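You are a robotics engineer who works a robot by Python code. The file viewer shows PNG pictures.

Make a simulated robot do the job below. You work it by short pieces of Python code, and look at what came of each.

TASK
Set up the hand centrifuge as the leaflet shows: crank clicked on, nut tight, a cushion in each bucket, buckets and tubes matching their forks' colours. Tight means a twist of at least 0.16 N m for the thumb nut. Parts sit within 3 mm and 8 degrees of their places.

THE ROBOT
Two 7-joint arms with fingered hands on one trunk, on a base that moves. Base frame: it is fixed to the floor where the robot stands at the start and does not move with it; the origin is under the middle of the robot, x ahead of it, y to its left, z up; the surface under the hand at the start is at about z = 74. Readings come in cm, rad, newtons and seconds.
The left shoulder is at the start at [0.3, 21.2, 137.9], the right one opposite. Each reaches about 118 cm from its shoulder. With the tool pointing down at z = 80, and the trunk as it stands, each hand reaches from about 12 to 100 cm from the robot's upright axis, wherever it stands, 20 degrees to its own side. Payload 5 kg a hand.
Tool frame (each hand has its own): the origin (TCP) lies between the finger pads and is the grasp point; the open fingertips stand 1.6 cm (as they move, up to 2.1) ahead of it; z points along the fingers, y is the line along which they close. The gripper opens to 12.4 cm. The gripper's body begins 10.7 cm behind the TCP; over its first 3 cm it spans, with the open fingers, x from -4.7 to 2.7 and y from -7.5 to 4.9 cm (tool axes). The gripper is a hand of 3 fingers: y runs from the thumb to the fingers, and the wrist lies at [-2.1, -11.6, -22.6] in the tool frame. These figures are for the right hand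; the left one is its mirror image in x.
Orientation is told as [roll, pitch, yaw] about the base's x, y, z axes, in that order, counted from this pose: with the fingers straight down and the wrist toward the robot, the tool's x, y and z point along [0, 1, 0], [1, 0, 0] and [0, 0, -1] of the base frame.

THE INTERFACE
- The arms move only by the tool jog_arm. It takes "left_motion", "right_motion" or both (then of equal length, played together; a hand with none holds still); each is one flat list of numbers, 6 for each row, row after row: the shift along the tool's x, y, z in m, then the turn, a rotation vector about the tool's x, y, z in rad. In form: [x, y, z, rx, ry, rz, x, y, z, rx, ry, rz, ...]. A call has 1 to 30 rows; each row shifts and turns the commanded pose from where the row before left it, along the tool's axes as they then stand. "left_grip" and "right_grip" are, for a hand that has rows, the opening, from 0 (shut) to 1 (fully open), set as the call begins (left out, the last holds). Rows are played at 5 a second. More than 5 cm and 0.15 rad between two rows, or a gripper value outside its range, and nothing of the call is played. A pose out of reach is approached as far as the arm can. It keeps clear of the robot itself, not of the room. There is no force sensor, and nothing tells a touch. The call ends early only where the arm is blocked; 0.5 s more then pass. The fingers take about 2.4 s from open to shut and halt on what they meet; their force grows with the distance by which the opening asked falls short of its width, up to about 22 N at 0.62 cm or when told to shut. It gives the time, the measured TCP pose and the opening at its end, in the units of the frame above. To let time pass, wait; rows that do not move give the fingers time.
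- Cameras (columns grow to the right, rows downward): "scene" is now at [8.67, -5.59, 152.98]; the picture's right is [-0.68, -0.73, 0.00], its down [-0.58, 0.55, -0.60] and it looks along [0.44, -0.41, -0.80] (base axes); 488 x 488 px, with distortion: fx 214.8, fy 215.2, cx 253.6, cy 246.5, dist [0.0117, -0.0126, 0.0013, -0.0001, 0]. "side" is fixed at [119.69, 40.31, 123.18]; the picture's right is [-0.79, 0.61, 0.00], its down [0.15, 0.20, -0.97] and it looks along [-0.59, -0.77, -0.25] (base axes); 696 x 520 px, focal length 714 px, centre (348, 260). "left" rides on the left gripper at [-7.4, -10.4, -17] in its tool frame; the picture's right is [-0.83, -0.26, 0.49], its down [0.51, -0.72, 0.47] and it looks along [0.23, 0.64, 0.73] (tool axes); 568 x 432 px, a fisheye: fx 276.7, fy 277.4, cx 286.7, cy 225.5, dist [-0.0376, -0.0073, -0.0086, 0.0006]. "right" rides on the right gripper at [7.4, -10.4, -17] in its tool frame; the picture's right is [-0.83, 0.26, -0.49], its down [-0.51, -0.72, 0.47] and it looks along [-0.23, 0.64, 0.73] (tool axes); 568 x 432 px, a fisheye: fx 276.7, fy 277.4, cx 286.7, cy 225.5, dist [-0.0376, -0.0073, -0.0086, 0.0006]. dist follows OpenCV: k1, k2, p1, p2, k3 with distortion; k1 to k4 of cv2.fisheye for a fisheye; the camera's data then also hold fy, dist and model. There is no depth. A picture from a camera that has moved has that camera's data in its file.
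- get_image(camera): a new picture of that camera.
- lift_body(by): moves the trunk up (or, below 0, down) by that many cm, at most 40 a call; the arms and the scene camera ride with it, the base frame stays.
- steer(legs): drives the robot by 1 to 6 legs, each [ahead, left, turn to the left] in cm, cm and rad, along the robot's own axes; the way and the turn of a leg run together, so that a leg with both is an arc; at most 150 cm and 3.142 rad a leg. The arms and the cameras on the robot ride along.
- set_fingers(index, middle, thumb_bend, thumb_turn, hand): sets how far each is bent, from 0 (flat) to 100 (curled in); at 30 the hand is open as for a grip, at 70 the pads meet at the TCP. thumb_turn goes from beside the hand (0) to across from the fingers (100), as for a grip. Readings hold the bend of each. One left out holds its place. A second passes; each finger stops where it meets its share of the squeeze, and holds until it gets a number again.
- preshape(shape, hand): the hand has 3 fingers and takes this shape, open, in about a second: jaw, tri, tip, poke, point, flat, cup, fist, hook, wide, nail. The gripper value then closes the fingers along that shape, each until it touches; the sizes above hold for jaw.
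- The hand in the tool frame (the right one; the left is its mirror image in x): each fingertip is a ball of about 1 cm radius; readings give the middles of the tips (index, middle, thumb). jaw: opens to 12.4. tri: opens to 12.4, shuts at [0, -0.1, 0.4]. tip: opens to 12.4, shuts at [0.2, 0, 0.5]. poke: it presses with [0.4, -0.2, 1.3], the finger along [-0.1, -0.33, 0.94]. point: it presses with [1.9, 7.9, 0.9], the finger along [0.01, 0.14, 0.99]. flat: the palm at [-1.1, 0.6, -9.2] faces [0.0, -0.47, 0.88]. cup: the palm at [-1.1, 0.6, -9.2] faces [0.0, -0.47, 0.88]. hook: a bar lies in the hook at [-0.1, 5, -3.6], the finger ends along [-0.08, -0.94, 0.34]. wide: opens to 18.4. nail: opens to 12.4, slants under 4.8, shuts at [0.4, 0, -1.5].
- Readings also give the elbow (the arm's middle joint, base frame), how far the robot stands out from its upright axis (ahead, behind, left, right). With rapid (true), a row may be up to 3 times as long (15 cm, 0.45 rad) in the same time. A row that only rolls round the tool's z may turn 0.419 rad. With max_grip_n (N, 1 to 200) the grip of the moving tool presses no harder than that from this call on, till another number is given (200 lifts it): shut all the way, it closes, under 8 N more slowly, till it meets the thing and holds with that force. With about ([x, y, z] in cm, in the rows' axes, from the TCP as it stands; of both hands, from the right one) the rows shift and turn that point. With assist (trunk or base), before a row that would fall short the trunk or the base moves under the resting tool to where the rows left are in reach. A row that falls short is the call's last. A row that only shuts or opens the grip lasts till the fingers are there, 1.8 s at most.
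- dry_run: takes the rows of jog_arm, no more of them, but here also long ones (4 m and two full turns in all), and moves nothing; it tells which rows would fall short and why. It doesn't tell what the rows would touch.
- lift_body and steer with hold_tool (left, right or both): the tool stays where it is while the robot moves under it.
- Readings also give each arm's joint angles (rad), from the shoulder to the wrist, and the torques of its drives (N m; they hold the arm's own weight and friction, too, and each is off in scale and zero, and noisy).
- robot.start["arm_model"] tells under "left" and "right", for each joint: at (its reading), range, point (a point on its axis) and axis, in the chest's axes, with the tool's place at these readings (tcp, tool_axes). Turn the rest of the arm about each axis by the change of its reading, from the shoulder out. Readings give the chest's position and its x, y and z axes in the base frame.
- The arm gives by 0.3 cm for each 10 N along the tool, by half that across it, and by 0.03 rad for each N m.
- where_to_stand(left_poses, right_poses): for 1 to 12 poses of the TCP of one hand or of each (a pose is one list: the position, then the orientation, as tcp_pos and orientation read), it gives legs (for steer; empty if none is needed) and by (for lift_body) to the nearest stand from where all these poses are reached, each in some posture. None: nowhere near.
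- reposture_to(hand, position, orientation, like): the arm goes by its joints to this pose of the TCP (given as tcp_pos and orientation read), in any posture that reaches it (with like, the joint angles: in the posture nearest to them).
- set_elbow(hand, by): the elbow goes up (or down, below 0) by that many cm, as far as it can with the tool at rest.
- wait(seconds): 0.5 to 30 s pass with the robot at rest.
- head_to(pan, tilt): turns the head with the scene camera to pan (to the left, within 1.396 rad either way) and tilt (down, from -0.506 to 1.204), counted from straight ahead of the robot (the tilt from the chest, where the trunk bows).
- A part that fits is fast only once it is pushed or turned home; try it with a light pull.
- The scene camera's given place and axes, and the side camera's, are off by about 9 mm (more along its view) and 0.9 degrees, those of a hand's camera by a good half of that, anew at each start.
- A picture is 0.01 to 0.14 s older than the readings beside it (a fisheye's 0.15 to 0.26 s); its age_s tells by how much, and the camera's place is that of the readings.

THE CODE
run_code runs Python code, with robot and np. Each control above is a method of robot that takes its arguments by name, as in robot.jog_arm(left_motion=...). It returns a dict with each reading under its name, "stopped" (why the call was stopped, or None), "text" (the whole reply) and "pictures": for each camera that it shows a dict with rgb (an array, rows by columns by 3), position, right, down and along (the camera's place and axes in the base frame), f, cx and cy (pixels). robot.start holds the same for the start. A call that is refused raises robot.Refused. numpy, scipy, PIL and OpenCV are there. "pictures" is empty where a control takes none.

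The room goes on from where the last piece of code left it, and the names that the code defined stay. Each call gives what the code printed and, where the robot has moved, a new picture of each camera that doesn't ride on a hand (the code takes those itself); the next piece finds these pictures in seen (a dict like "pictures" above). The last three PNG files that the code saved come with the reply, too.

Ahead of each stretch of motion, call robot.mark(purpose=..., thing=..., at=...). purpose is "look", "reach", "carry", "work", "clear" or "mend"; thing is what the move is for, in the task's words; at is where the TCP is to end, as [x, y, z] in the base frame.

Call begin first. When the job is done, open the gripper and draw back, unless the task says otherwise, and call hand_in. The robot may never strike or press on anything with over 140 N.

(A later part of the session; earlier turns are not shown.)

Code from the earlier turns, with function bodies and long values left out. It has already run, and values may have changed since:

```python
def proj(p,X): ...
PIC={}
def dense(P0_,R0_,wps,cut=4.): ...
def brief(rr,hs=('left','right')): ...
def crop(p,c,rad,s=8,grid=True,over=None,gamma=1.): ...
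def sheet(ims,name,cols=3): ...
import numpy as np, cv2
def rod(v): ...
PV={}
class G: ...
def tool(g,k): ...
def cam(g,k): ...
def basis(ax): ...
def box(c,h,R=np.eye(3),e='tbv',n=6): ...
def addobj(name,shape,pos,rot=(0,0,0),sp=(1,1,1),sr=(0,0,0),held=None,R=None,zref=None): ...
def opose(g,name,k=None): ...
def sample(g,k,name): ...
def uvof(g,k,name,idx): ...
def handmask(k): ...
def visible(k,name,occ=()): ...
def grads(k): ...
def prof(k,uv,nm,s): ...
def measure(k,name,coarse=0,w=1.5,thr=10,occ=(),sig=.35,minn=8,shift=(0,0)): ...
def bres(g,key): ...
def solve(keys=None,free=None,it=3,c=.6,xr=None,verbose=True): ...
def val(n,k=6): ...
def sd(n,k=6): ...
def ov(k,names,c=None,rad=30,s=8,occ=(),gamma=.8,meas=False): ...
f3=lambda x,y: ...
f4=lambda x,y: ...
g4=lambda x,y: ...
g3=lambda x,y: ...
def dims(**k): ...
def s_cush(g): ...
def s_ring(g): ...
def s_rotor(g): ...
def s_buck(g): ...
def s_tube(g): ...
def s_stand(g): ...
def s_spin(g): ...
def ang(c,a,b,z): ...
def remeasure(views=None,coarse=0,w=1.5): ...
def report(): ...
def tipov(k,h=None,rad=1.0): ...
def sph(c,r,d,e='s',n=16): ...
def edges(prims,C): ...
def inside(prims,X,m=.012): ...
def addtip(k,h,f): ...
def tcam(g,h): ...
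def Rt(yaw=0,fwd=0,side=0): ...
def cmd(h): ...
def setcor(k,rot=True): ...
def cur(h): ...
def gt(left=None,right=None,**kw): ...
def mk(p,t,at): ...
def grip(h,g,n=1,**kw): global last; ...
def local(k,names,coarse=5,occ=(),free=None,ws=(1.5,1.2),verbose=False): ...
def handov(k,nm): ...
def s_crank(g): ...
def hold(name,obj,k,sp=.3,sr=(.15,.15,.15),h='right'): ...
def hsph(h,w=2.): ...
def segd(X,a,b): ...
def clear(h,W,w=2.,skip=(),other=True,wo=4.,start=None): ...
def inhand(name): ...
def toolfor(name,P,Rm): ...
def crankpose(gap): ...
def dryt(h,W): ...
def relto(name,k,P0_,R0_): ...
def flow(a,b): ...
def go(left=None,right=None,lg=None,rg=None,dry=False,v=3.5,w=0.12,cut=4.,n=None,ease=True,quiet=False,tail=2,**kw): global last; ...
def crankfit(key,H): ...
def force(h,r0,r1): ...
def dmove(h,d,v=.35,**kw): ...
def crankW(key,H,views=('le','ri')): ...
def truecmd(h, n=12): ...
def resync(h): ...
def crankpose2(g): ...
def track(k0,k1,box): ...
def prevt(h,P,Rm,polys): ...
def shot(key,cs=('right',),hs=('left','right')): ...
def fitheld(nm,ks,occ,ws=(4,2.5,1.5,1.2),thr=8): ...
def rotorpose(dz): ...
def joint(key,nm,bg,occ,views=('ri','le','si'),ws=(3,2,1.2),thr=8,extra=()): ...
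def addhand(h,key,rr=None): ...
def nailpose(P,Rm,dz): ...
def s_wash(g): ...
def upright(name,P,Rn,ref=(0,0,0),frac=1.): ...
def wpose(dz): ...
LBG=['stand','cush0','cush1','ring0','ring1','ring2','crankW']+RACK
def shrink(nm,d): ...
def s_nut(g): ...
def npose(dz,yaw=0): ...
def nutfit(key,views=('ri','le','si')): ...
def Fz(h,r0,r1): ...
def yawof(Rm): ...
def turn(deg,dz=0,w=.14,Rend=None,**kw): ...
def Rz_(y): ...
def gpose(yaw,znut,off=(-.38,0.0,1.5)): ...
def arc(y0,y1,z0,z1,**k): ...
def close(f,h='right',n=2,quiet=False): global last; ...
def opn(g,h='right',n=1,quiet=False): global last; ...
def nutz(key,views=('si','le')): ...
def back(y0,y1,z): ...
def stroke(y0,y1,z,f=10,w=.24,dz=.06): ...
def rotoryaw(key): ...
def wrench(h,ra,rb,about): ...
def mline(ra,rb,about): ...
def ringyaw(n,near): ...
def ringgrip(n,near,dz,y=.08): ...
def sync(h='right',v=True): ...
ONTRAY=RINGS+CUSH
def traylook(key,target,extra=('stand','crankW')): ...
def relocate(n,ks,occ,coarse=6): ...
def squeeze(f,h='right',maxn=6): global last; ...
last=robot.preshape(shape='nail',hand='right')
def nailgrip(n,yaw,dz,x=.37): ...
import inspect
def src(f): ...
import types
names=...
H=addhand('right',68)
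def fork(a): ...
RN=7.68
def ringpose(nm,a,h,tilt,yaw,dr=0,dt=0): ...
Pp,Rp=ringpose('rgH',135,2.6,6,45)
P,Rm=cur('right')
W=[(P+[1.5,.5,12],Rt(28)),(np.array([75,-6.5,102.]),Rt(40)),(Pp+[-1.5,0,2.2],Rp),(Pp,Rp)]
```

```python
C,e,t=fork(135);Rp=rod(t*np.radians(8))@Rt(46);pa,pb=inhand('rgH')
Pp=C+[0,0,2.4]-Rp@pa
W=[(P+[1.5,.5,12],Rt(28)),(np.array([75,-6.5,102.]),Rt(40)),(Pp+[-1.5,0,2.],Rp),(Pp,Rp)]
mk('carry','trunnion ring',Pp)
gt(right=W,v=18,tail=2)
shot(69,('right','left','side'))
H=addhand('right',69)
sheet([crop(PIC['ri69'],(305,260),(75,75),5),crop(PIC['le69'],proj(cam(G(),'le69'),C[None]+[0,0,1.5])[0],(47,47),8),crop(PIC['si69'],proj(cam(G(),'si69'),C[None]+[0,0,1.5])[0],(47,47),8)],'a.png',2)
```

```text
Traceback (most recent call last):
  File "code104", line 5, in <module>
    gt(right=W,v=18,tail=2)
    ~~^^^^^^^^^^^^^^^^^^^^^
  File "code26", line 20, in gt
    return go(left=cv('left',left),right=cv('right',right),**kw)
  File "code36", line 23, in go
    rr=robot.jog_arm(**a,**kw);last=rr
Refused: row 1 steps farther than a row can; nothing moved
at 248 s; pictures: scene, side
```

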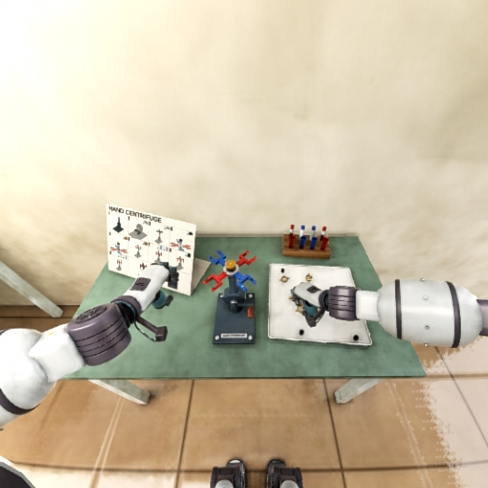

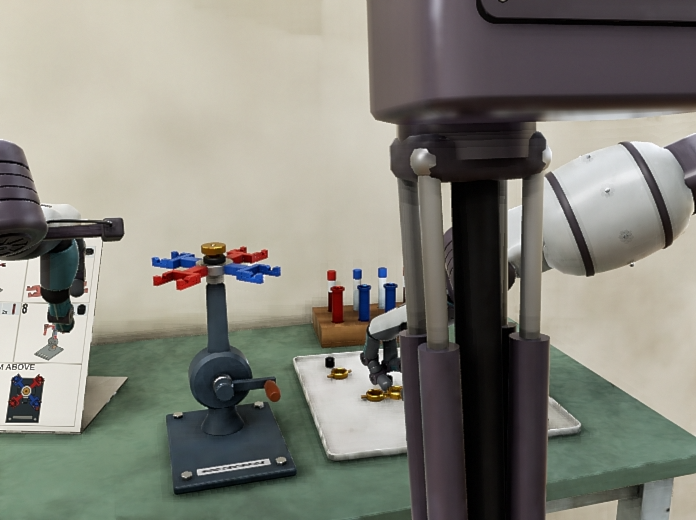

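```python
import dis
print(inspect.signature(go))
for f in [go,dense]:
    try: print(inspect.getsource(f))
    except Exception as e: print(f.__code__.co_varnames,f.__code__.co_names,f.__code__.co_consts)
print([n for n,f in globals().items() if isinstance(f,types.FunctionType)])
print(cmd('right'),W)
```

```text
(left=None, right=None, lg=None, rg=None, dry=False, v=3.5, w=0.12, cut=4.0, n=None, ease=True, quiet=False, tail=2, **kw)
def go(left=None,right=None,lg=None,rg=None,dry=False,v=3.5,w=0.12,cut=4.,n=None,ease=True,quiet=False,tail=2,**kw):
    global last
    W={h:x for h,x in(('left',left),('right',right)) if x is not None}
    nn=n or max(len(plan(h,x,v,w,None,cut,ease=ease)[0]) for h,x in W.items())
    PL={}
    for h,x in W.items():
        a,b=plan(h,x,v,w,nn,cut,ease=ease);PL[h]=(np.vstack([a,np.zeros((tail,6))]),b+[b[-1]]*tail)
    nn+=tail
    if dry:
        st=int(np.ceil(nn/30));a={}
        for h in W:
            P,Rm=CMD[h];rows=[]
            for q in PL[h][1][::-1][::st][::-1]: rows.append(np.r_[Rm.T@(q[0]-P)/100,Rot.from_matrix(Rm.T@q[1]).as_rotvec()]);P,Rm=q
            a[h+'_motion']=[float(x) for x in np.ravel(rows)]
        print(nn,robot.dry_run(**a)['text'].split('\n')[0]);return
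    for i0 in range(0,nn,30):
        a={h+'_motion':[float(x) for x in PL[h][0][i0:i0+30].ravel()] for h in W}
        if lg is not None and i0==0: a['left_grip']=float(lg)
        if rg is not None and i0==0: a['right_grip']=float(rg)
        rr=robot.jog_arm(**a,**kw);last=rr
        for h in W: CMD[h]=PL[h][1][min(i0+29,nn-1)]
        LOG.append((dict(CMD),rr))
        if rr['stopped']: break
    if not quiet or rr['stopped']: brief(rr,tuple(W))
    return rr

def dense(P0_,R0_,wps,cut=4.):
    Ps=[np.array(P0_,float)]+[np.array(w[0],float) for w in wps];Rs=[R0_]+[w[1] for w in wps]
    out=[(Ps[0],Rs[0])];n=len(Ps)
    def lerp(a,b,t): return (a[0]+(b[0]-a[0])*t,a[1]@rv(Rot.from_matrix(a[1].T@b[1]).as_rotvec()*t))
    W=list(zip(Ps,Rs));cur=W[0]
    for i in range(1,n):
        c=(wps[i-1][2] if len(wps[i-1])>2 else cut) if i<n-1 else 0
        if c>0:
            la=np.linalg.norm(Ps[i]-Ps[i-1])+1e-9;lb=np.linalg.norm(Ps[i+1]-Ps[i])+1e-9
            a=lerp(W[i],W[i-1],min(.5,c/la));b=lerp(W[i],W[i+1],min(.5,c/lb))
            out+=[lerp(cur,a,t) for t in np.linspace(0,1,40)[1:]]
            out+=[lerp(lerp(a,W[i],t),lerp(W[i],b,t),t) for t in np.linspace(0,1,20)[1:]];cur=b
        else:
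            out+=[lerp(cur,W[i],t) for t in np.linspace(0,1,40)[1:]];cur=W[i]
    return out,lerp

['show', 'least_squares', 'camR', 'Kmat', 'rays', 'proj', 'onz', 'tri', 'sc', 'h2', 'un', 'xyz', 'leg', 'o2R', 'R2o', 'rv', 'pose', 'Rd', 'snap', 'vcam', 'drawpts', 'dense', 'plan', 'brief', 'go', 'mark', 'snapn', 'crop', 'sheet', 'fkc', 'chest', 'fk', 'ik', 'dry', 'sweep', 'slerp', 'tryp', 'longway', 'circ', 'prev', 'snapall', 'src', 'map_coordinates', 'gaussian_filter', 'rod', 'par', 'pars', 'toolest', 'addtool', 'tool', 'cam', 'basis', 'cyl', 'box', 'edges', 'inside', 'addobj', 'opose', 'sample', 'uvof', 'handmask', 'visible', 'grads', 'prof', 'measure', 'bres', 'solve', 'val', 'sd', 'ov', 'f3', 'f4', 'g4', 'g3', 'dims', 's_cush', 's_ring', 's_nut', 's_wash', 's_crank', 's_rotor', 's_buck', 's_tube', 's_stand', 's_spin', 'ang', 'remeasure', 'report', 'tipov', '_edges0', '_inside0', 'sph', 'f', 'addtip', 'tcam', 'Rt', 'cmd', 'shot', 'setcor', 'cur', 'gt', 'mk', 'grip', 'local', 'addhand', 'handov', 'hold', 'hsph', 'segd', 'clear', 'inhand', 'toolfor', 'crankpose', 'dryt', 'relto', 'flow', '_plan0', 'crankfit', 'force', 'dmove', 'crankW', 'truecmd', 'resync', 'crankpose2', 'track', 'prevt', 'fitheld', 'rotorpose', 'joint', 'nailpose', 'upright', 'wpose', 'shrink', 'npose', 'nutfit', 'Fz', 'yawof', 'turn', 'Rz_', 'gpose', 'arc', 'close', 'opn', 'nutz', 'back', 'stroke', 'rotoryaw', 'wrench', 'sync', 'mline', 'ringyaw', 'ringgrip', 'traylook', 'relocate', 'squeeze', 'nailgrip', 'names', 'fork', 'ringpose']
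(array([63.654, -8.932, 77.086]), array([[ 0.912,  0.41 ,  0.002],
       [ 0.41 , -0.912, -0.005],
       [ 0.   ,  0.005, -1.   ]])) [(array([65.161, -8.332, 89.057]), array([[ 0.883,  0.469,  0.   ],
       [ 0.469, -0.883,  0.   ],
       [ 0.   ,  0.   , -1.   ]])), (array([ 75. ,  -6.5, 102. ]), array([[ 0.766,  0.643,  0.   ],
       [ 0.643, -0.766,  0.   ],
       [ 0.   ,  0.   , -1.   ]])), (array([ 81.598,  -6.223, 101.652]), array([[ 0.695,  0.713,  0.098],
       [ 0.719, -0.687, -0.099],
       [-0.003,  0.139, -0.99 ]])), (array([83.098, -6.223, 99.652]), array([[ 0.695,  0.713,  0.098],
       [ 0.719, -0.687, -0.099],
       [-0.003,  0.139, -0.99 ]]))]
at 248 s; pictures: none, as the robot has not moved
```

```python
gt(right=W,v=3.5,tail=2)
shot(69,('right','left','side'))
H=addhand('right',69)
sheet([crop(PIC['ri69'],(305,260),(75,75),5),crop(PIC['le69'],proj(cam(G(),'le69'),C[None]+[0,0,1.5])[0],(47,47),8),crop(PIC['si69'],proj(cam(G(),'si69'),C[None]+[0,0,1.5])[0],(47,47),8)],'a.png',2)
```

```text
t=251.2 stopped=None
 right un=[83.11 -6.35 99.64] err=[ 0.02 -0.03 -0.04] rerr=[-0.002 -0.001  0.002] w=2.29 bend=[72.0, 99.0, 50.0, 100.0] q=[ 1.34  0.8  -1.64  2.26  0.57 -0.92  0.92] elb=[ 28.   9. 126.]
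at 251 s; pictures: scene, side, a.png
```

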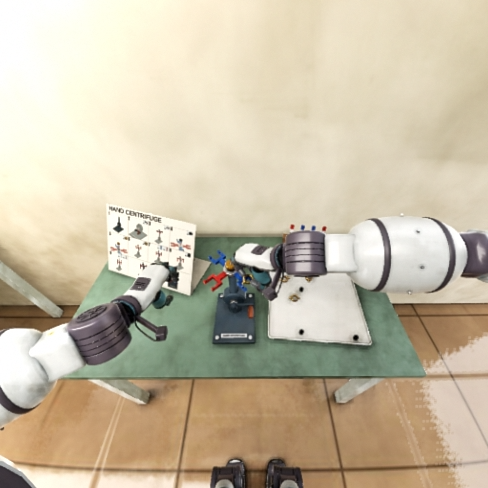

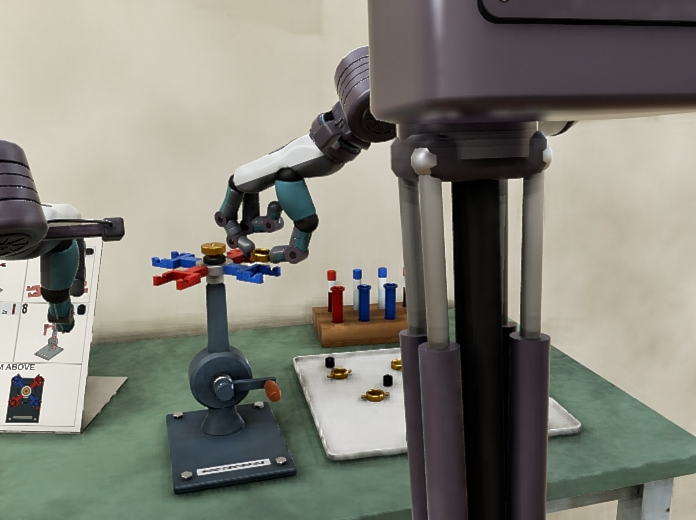

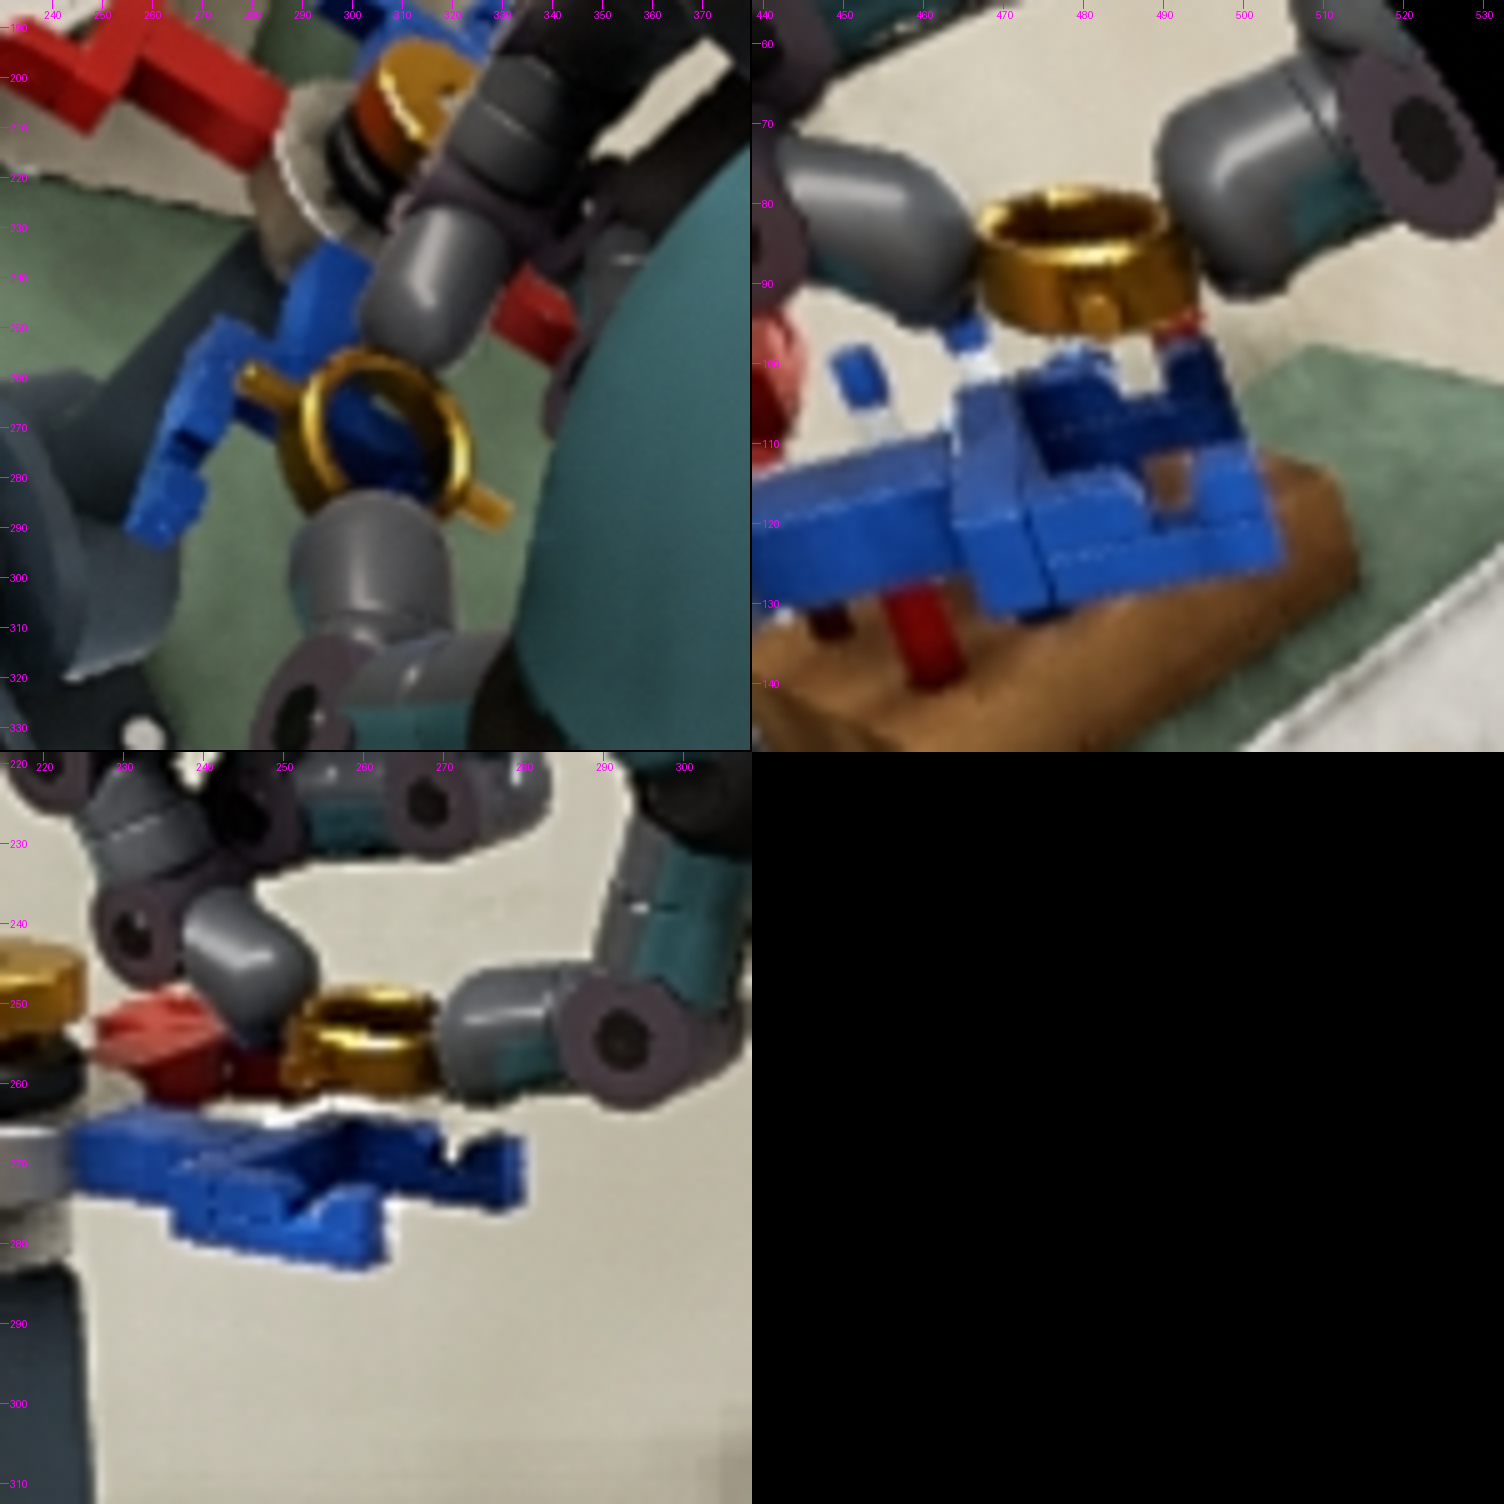

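```python
def inforkrel(nm,k,a):
    C,e,t=fork(a);Pq,Rq=opose(G(),nm,k);Pq=Pq+Rq@[0,0,PV['rpz']];B=np.c_[e,t,np.cross(e,t)];x=B.T@Rq[:,0];x=x*np.sign(x[1]);z=B.T@Rq[:,2]
    print(nm,'pin centre r,t,h',(B.T@(Pq-C)).round(2),'pin yaw,roll deg',np.degrees([x[0],x[2]]).round(1),'tilt (top outward)',np.degrees(np.arcsin(z[0])).round(1))
joint('69','rgH',{'le':LBG+['rotorW'],'ri':['rotorW']},[H])
inforkrel('rgH','ri69',135);print(inhand('rgH'),val('Tle69'))
def three(key,names,X,occ=(),rads=(60,40,40),s=(5,7,7),cs=('ri','le','si')):
    key=str(key);return [ov(c+key,names,c=proj(cam(G(),c+key),np.array(X)[None])[0],rad=r_,s=s_,occ=occ) for c,r_,s_ in zip(cs,rads,s)]
sheet(three(69,['rgH','rotorW'],C+[0,0,1.5],[H],rads=(50,35,35),s=(7,10,10)),'a.png',2)
```

```text
rgH [ 0.371 -0.111 -0.487  0.055  0.002  0.021] T [-0.078  0.015 -0.067  0.001  0.005 -0.001] [('ri', 78, 0.34), ('le', 89, 0.4), ('si', 74, 0.42)]
rgH pin centre r,t,h [0.07 0.06 2.87] pin yaw,roll deg [-0.1  0.2] tilt (top outward) 4.1
(array([ 0.371, -0.111, -0.487]), array([[-1.   , -0.022, -0.002],
       [-0.022,  0.997,  0.067],
       [ 0.001,  0.068, -0.998]])) [-0.053  0.029 -0.044  0.002 -0.    -0.   ]
at 251 s; pictures: a.png
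```

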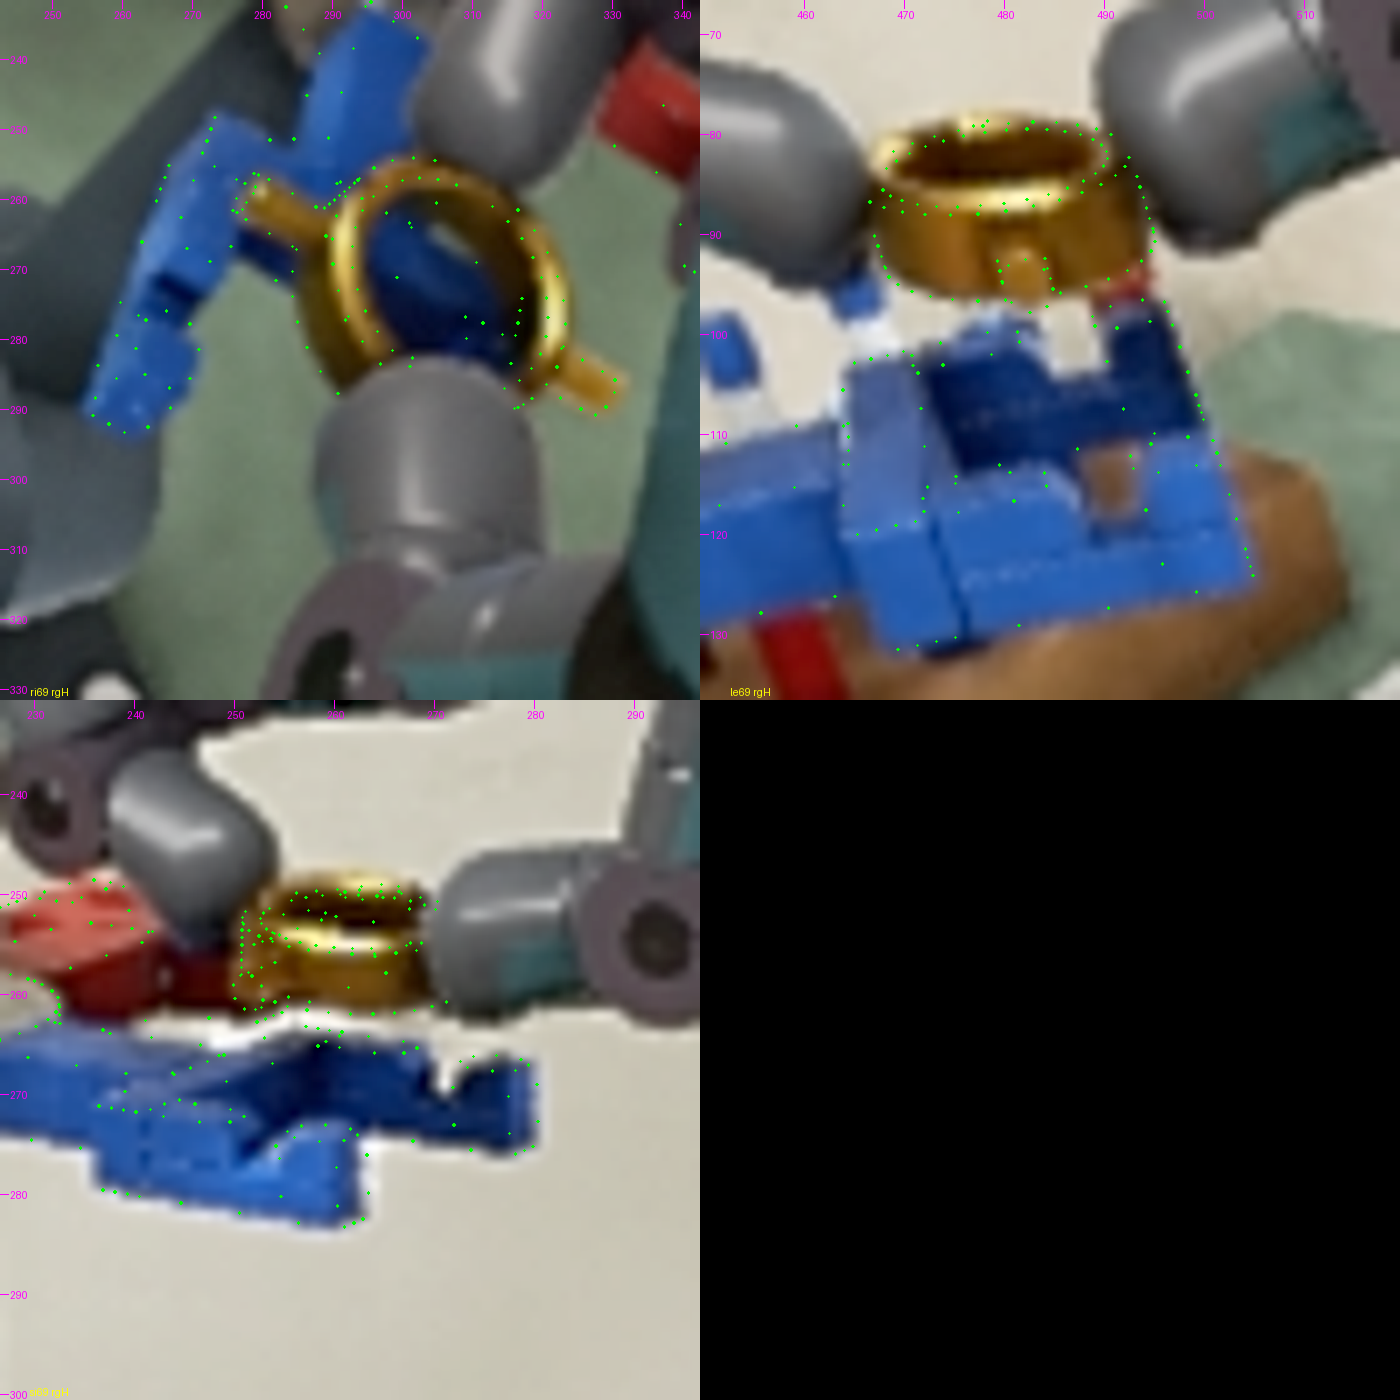

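```python
setcor('ri69')
Pp,Rp=ringpose('rgH',135,1.2,6.5,45)
P,Rm=cur('right');print(P,Pp)
r0=last
gt(right=[(Pp+[0,0,.9],Rp,.3),(Pp,Rp)],v=.5,tail=2)
force('right',r0,last)
shot(70,('right','left','side'));H=addhand('right',70)
joint('70','rgH',{'le':LBG+['rotorW'],'ri':['rotorW']},[H],ws=(2,1.2))
inforkrel('rgH','ri70',135)
def three0(key,X,rads=(50,35,35),s=(7,10,10),cs=('ri','le','si'),over=None):
    key=str(key);return [crop(PIC[c+key],proj(cam(G(),c+key),np.array(X)[None])[0],r_,s_,over=None if over is None else [(proj(cam(G(),c+key),np.array(over)),(255,0,0))]) for c,r_,s_ in zip(cs,rads,s)]
sheet(three0(70,C+[0,0,1.2],over=[C+[0,0,.73]+t*x for x in(-2.18,-1.53,1.53,2.18)]),'a.png',2)
```

```text
cor right [-0.052 -0.09  -0.097] [-0.001  0.005  0.   ]
[83.04  -6.413 99.584] [83.153 -6.448 97.921]
t=252.7 stopped=None
 right un=[83.2  -6.37 98.  ] err=[-0.   -0.01 -0.02] rerr=[-0.002 -0.001 -0.005] w=2.29 bend=[72.0, 99.0, 50.0, 100.0] q=[ 1.28  0.81 -1.64  2.26  0.47 -0.89  0.95] elb=[ 27.  10. 124.] 
F by hand [-2.9  2.4  1.4] dtau [-0.63  1.96 -0.99  1.05  0.04 -0.04 -0.04]
rgH [ 0.387 -0.12  -0.52   0.034  0.023  0.009] T [ 0.001  0.019 -0.103 -0.003  0.004 -0.003] [('ri', 77, 0.41), ('le', 87, 0.42), ('si', 74, 0.38)]
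rgH pin centre r,t,h [ 0.03 -0.04  1.26] pin yaw,roll deg [-0.4 -1. ] tilt (top outward) 8.0
at 253 s; pictures: scene, side, a.png
```

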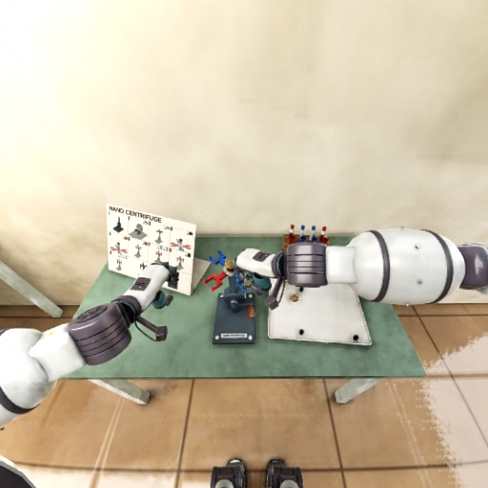

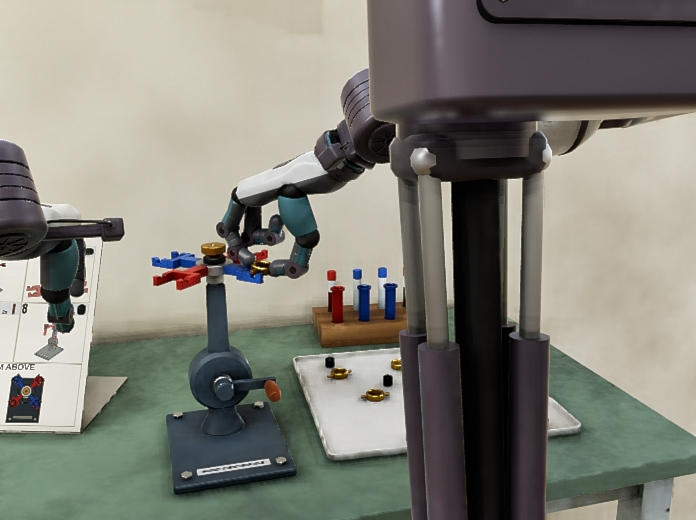

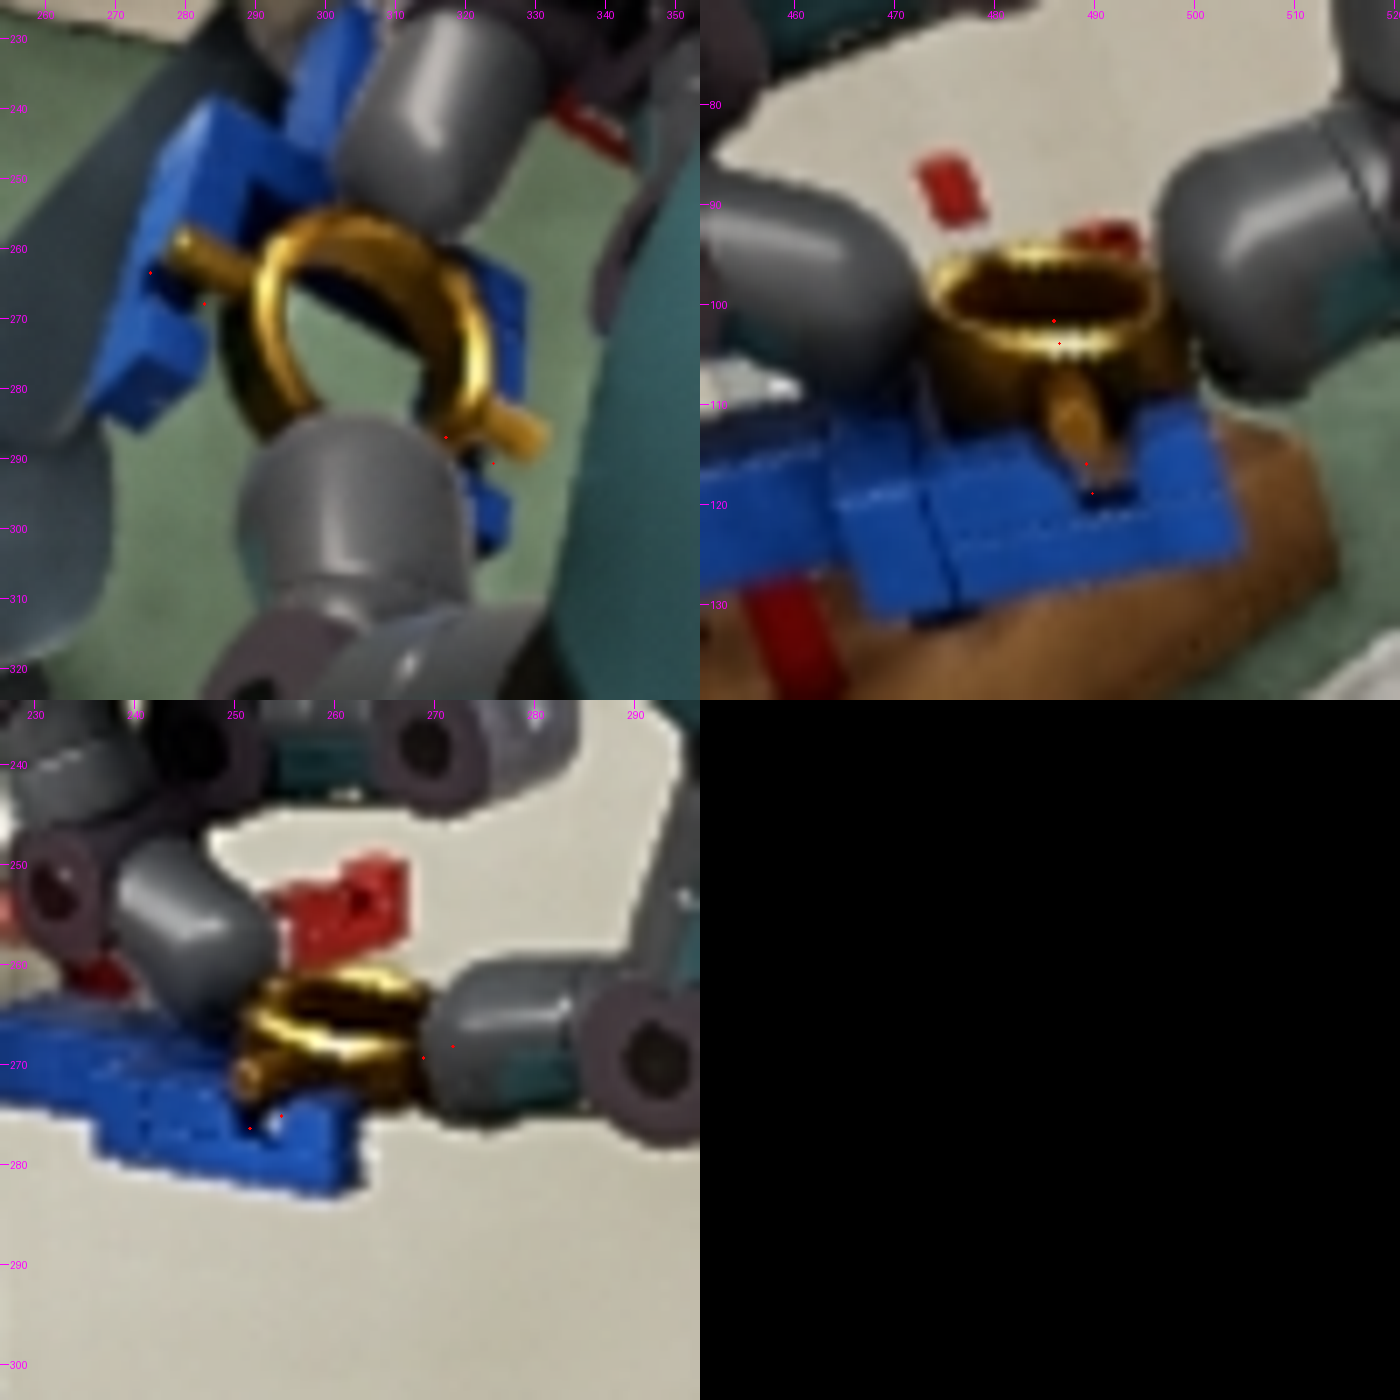

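```python
RN=7.76
P,Rm=cur('right');r0=last
gt(right=[(P+e*.04+t*.03+[0,0,-.2],Rm)],v=.5,tail=1)
force('right',r0,last)
mk('clear','trunnion ring',P+[0,0,3])
opn(.28,n=2)
shot(71,('right','left','side'))
sheet(three0(71,C+[0,0,1.2]),'a.png',2)
```

```text
t=253.2 stopped=None
 right un=[83.15 -6.41 97.97] err=[-0.01 -0.06  0.15] rerr=[-0.002 -0.001 -0.005] w=2.30 bend=[72.0, 99.0, 50.0, 100.0] q=[ 1.28  0.81 -1.64  2.26  0.47 -0.89  0.95] elb=[ 27.  10. 123.] 
F by hand [ 0.8 -0.3 -2.8] dtau [-1.37 -0.09 -1.34 -0.43  0.09 -0.11 -0.02]
t=254.9 stopped=None
 right un=[83.11 -6.4  97.86] err=[-0.04 -0.05  0.04] rerr=[-0.002 -0.001 -0.005] w=3.62 bend=[70.0, 99.0, 50.0, 100.0] q=[ 1.28  0.81 -1.64  2.26  0.47 -0.89  0.95] elb=[ 27.  10. 123.] 
[[0.39, 2.8, -1.52], [-1.24, -0.25, -6.9], [0.21, -2.91, -1.73]]
at 255 s; pictures: scene, side, a.png
```

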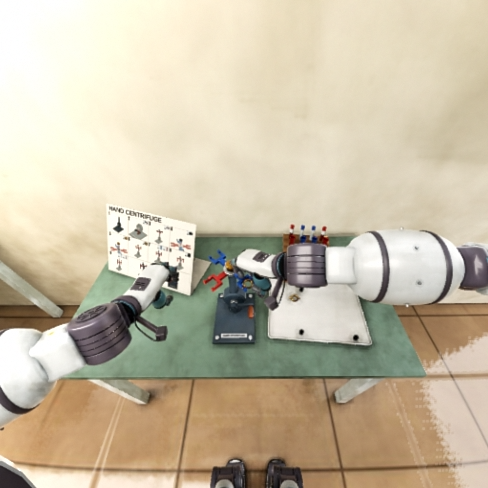

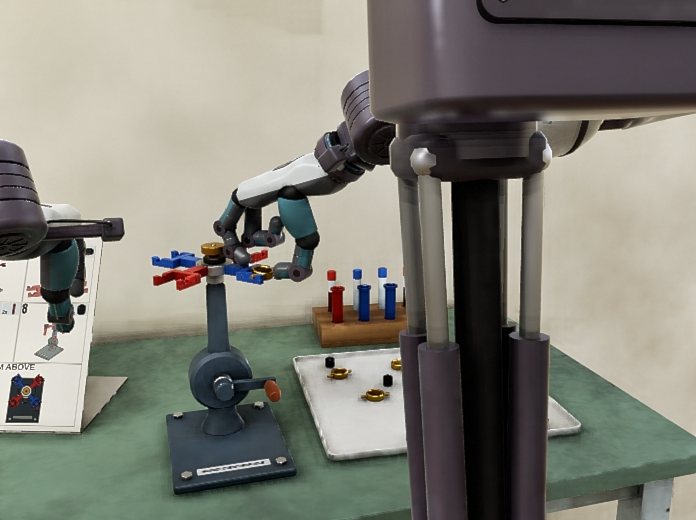

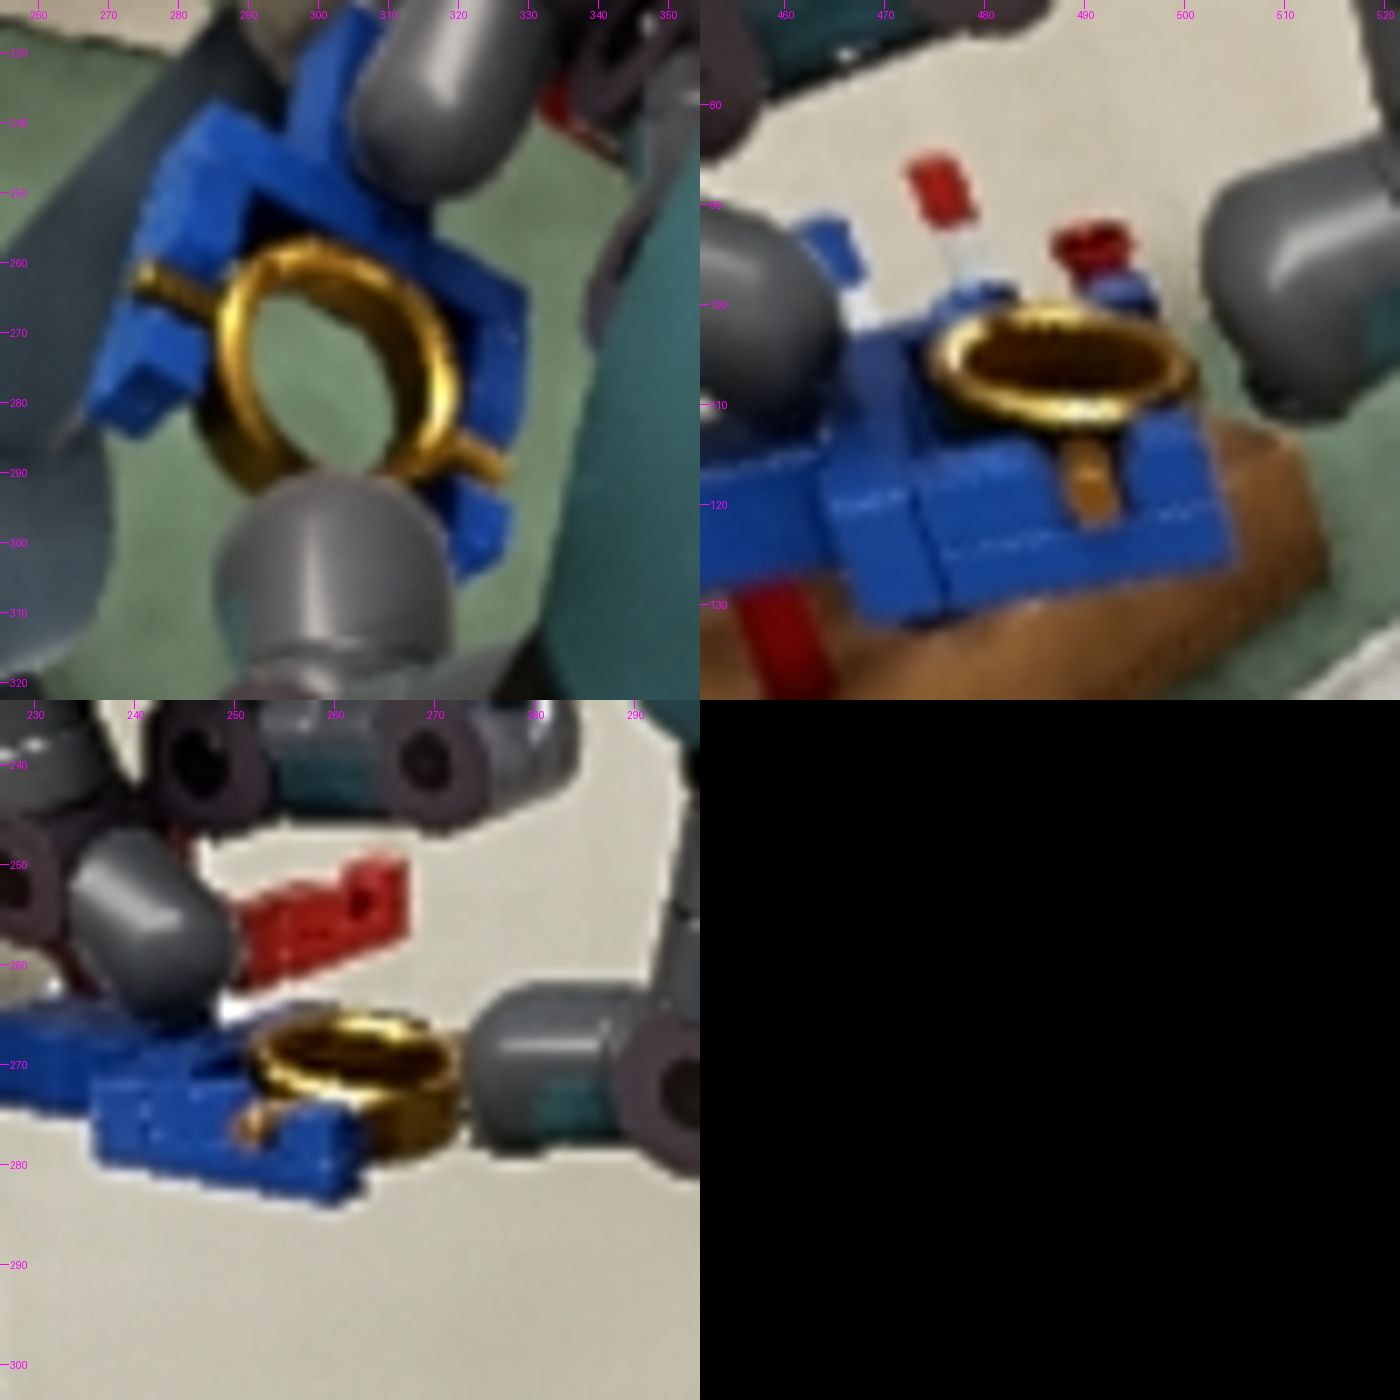

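```python
def seat(nm,a,key,occ,views=('ri','le','si'),tilt=5,new=True,ws=(4,3,2,1.2)):
    key=str(key);C,e,t=fork(a)
    if new:
        Rr=rod(t*np.radians(tilt))@np.c_[t,-e,np.cross(e,t)]
        addobj(nm,s_ring,C+[0,0,.73]-Rr@[0,0,PV['rpz']],sp=(.2,.2,.2),sr=(.3,.3,.3),R=Rr)
    joint(key,nm,{'le':LBG+['rotorW'],'ri':['rotorW']},list(occ)+['rotorW'],views=views,ws=ws);inforkrel(nm,None,a)
H=addhand('right',71)
seat('rFR',135,71,[H],tilt=10)
sheet(three(71,['rFR'],C+[0,0,1.],[H,'rotorW'],rads=(35,25,25),s=(10,14,14)),'a.png',2)
```

```text
rFR [83.341 -5.972 97.862  0.044  0.026  0.028] T [ 0.065 -0.04  -0.034  0.002  0.007  0.001] [('ri', 87, 0.45), ('le', 96, 0.39), ('si', 98, 0.38)]
rFR pin centre r,t,h [-0.07 -0.09  0.68] pin yaw,roll deg [-1.6 -0.8] tilt (top outward) 7.2
at 255 s; pictures: a.png
```

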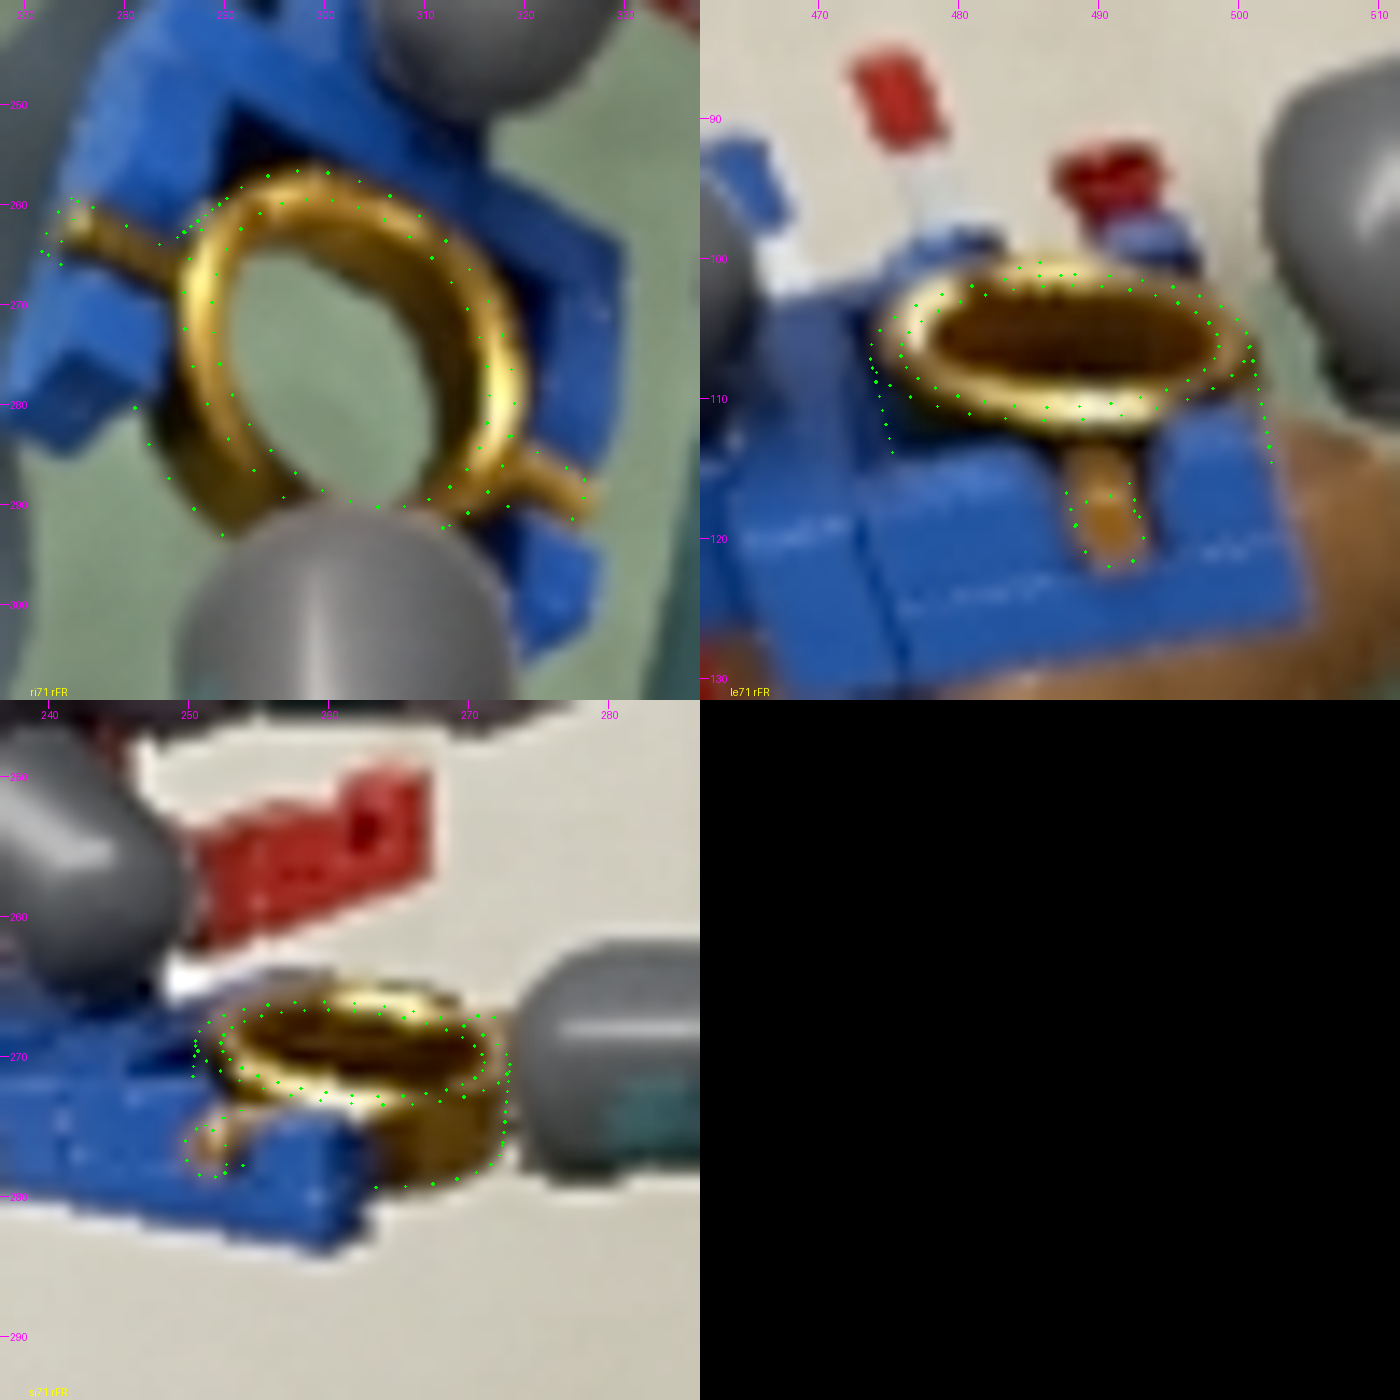

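```python
RN=7.72
sync('right')
P,Rm=cur('right')
yw=ringyaw('ring2',0);print(yw)
Pg,Rg=nailgrip('ring2',yw,1.0,x=.34)
W=[(P+[0,0,3.2],Rm,1.5),(np.array([74,-8,101.5]),Rt(32)),(np.array([65.5,-13,88.]),Rt(8)),(Pg+[0,0,4],Rg,2),(Pg,Rg)]
clear('right',W,w=3.9);print(dryt('right',W))
```

```text
sync [-0.03 -0.01 -0.07] [ 0.     0.    -0.001] 0.12
-1.5215527751364846
{'column': (1.9, 1, [83.0, -6.0, 98.0]), 'rotor': (-1.4, 0, [83.0, -6.0, 98.0]), 'table': (-0.5, 10, [65.0, -15.0, 75.0])}
every row is in reach
right fingertips at the last pose, as now bent (base frame): [[54.3, -40.0, 77.1], [54.0, -36.5, 82.5], [56.5, -34.7, 77.3]]
every row is in reach
right fingertips at the last pose, as now bent (base frame): [[54.3, -40.0, 77.1], [54.0, -36.5, 82.5], [56.5, -34.7, 77.3]]
at 255 s; pictures: scene, side
```

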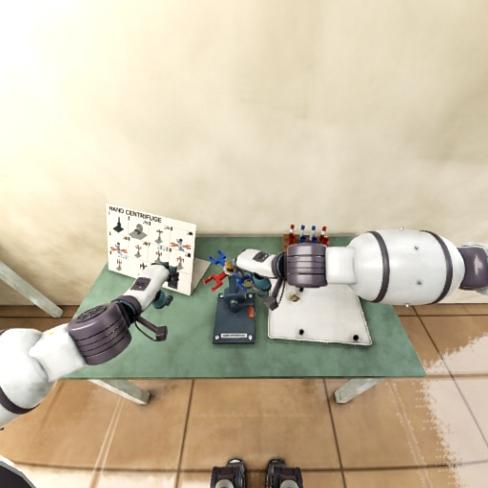

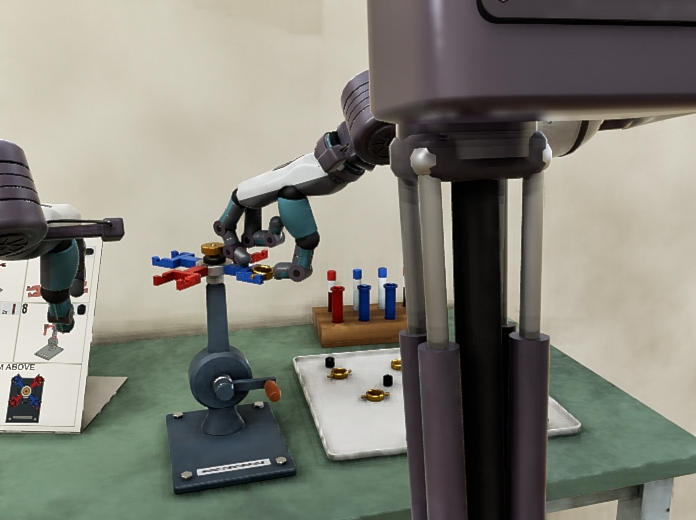

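```python
clear('right',W[1:],w=3.9,start=W[0][:2])
mk('reach','trunnion ring',Pg)
gt(right=W,rg=.31,tail=2)
shot(72)
H=traylook(72,'ring2')
g=G();P,Rm=tool(g,'ri72');a,b=opose(g,'ring2','ri72');print(Rm.T@(a-P))
sheet([ov('ri72',['ring2','cush1'],c=(305,272),rad=75,s=6,occ=[H])],'a.png')
```

```text
{'column': (2.3, 0, [83.0, -6.0, 101.0]), 'rotor': (0.9, 0, [82.0, -7.0, 101.0]), 'table': (-0.5, 10, [65.0, -15.0, 75.0])}
t=258.3 stopped=None
 right un=[ 64.75 -14.72  75.6 ] err=[-0.09 -0.01  0.03] rerr=[-0.002 -0.003 -0.002] w=3.90 bend=[68.0, 93.0, 50.0, 100.0] q=[ 1.02  0.82 -1.63  1.86  0.25 -1.05  1.51] elb=[ 27.  15. 116.] 
ring2 [ 65.138 -14.723   0.      0.      0.      3.126] T [ 0.107  0.258 -0.141 -0.007 -0.002 -0.009]
[0.292 0.129 1.015]
at 258 s; pictures: scene, side, a.png
```

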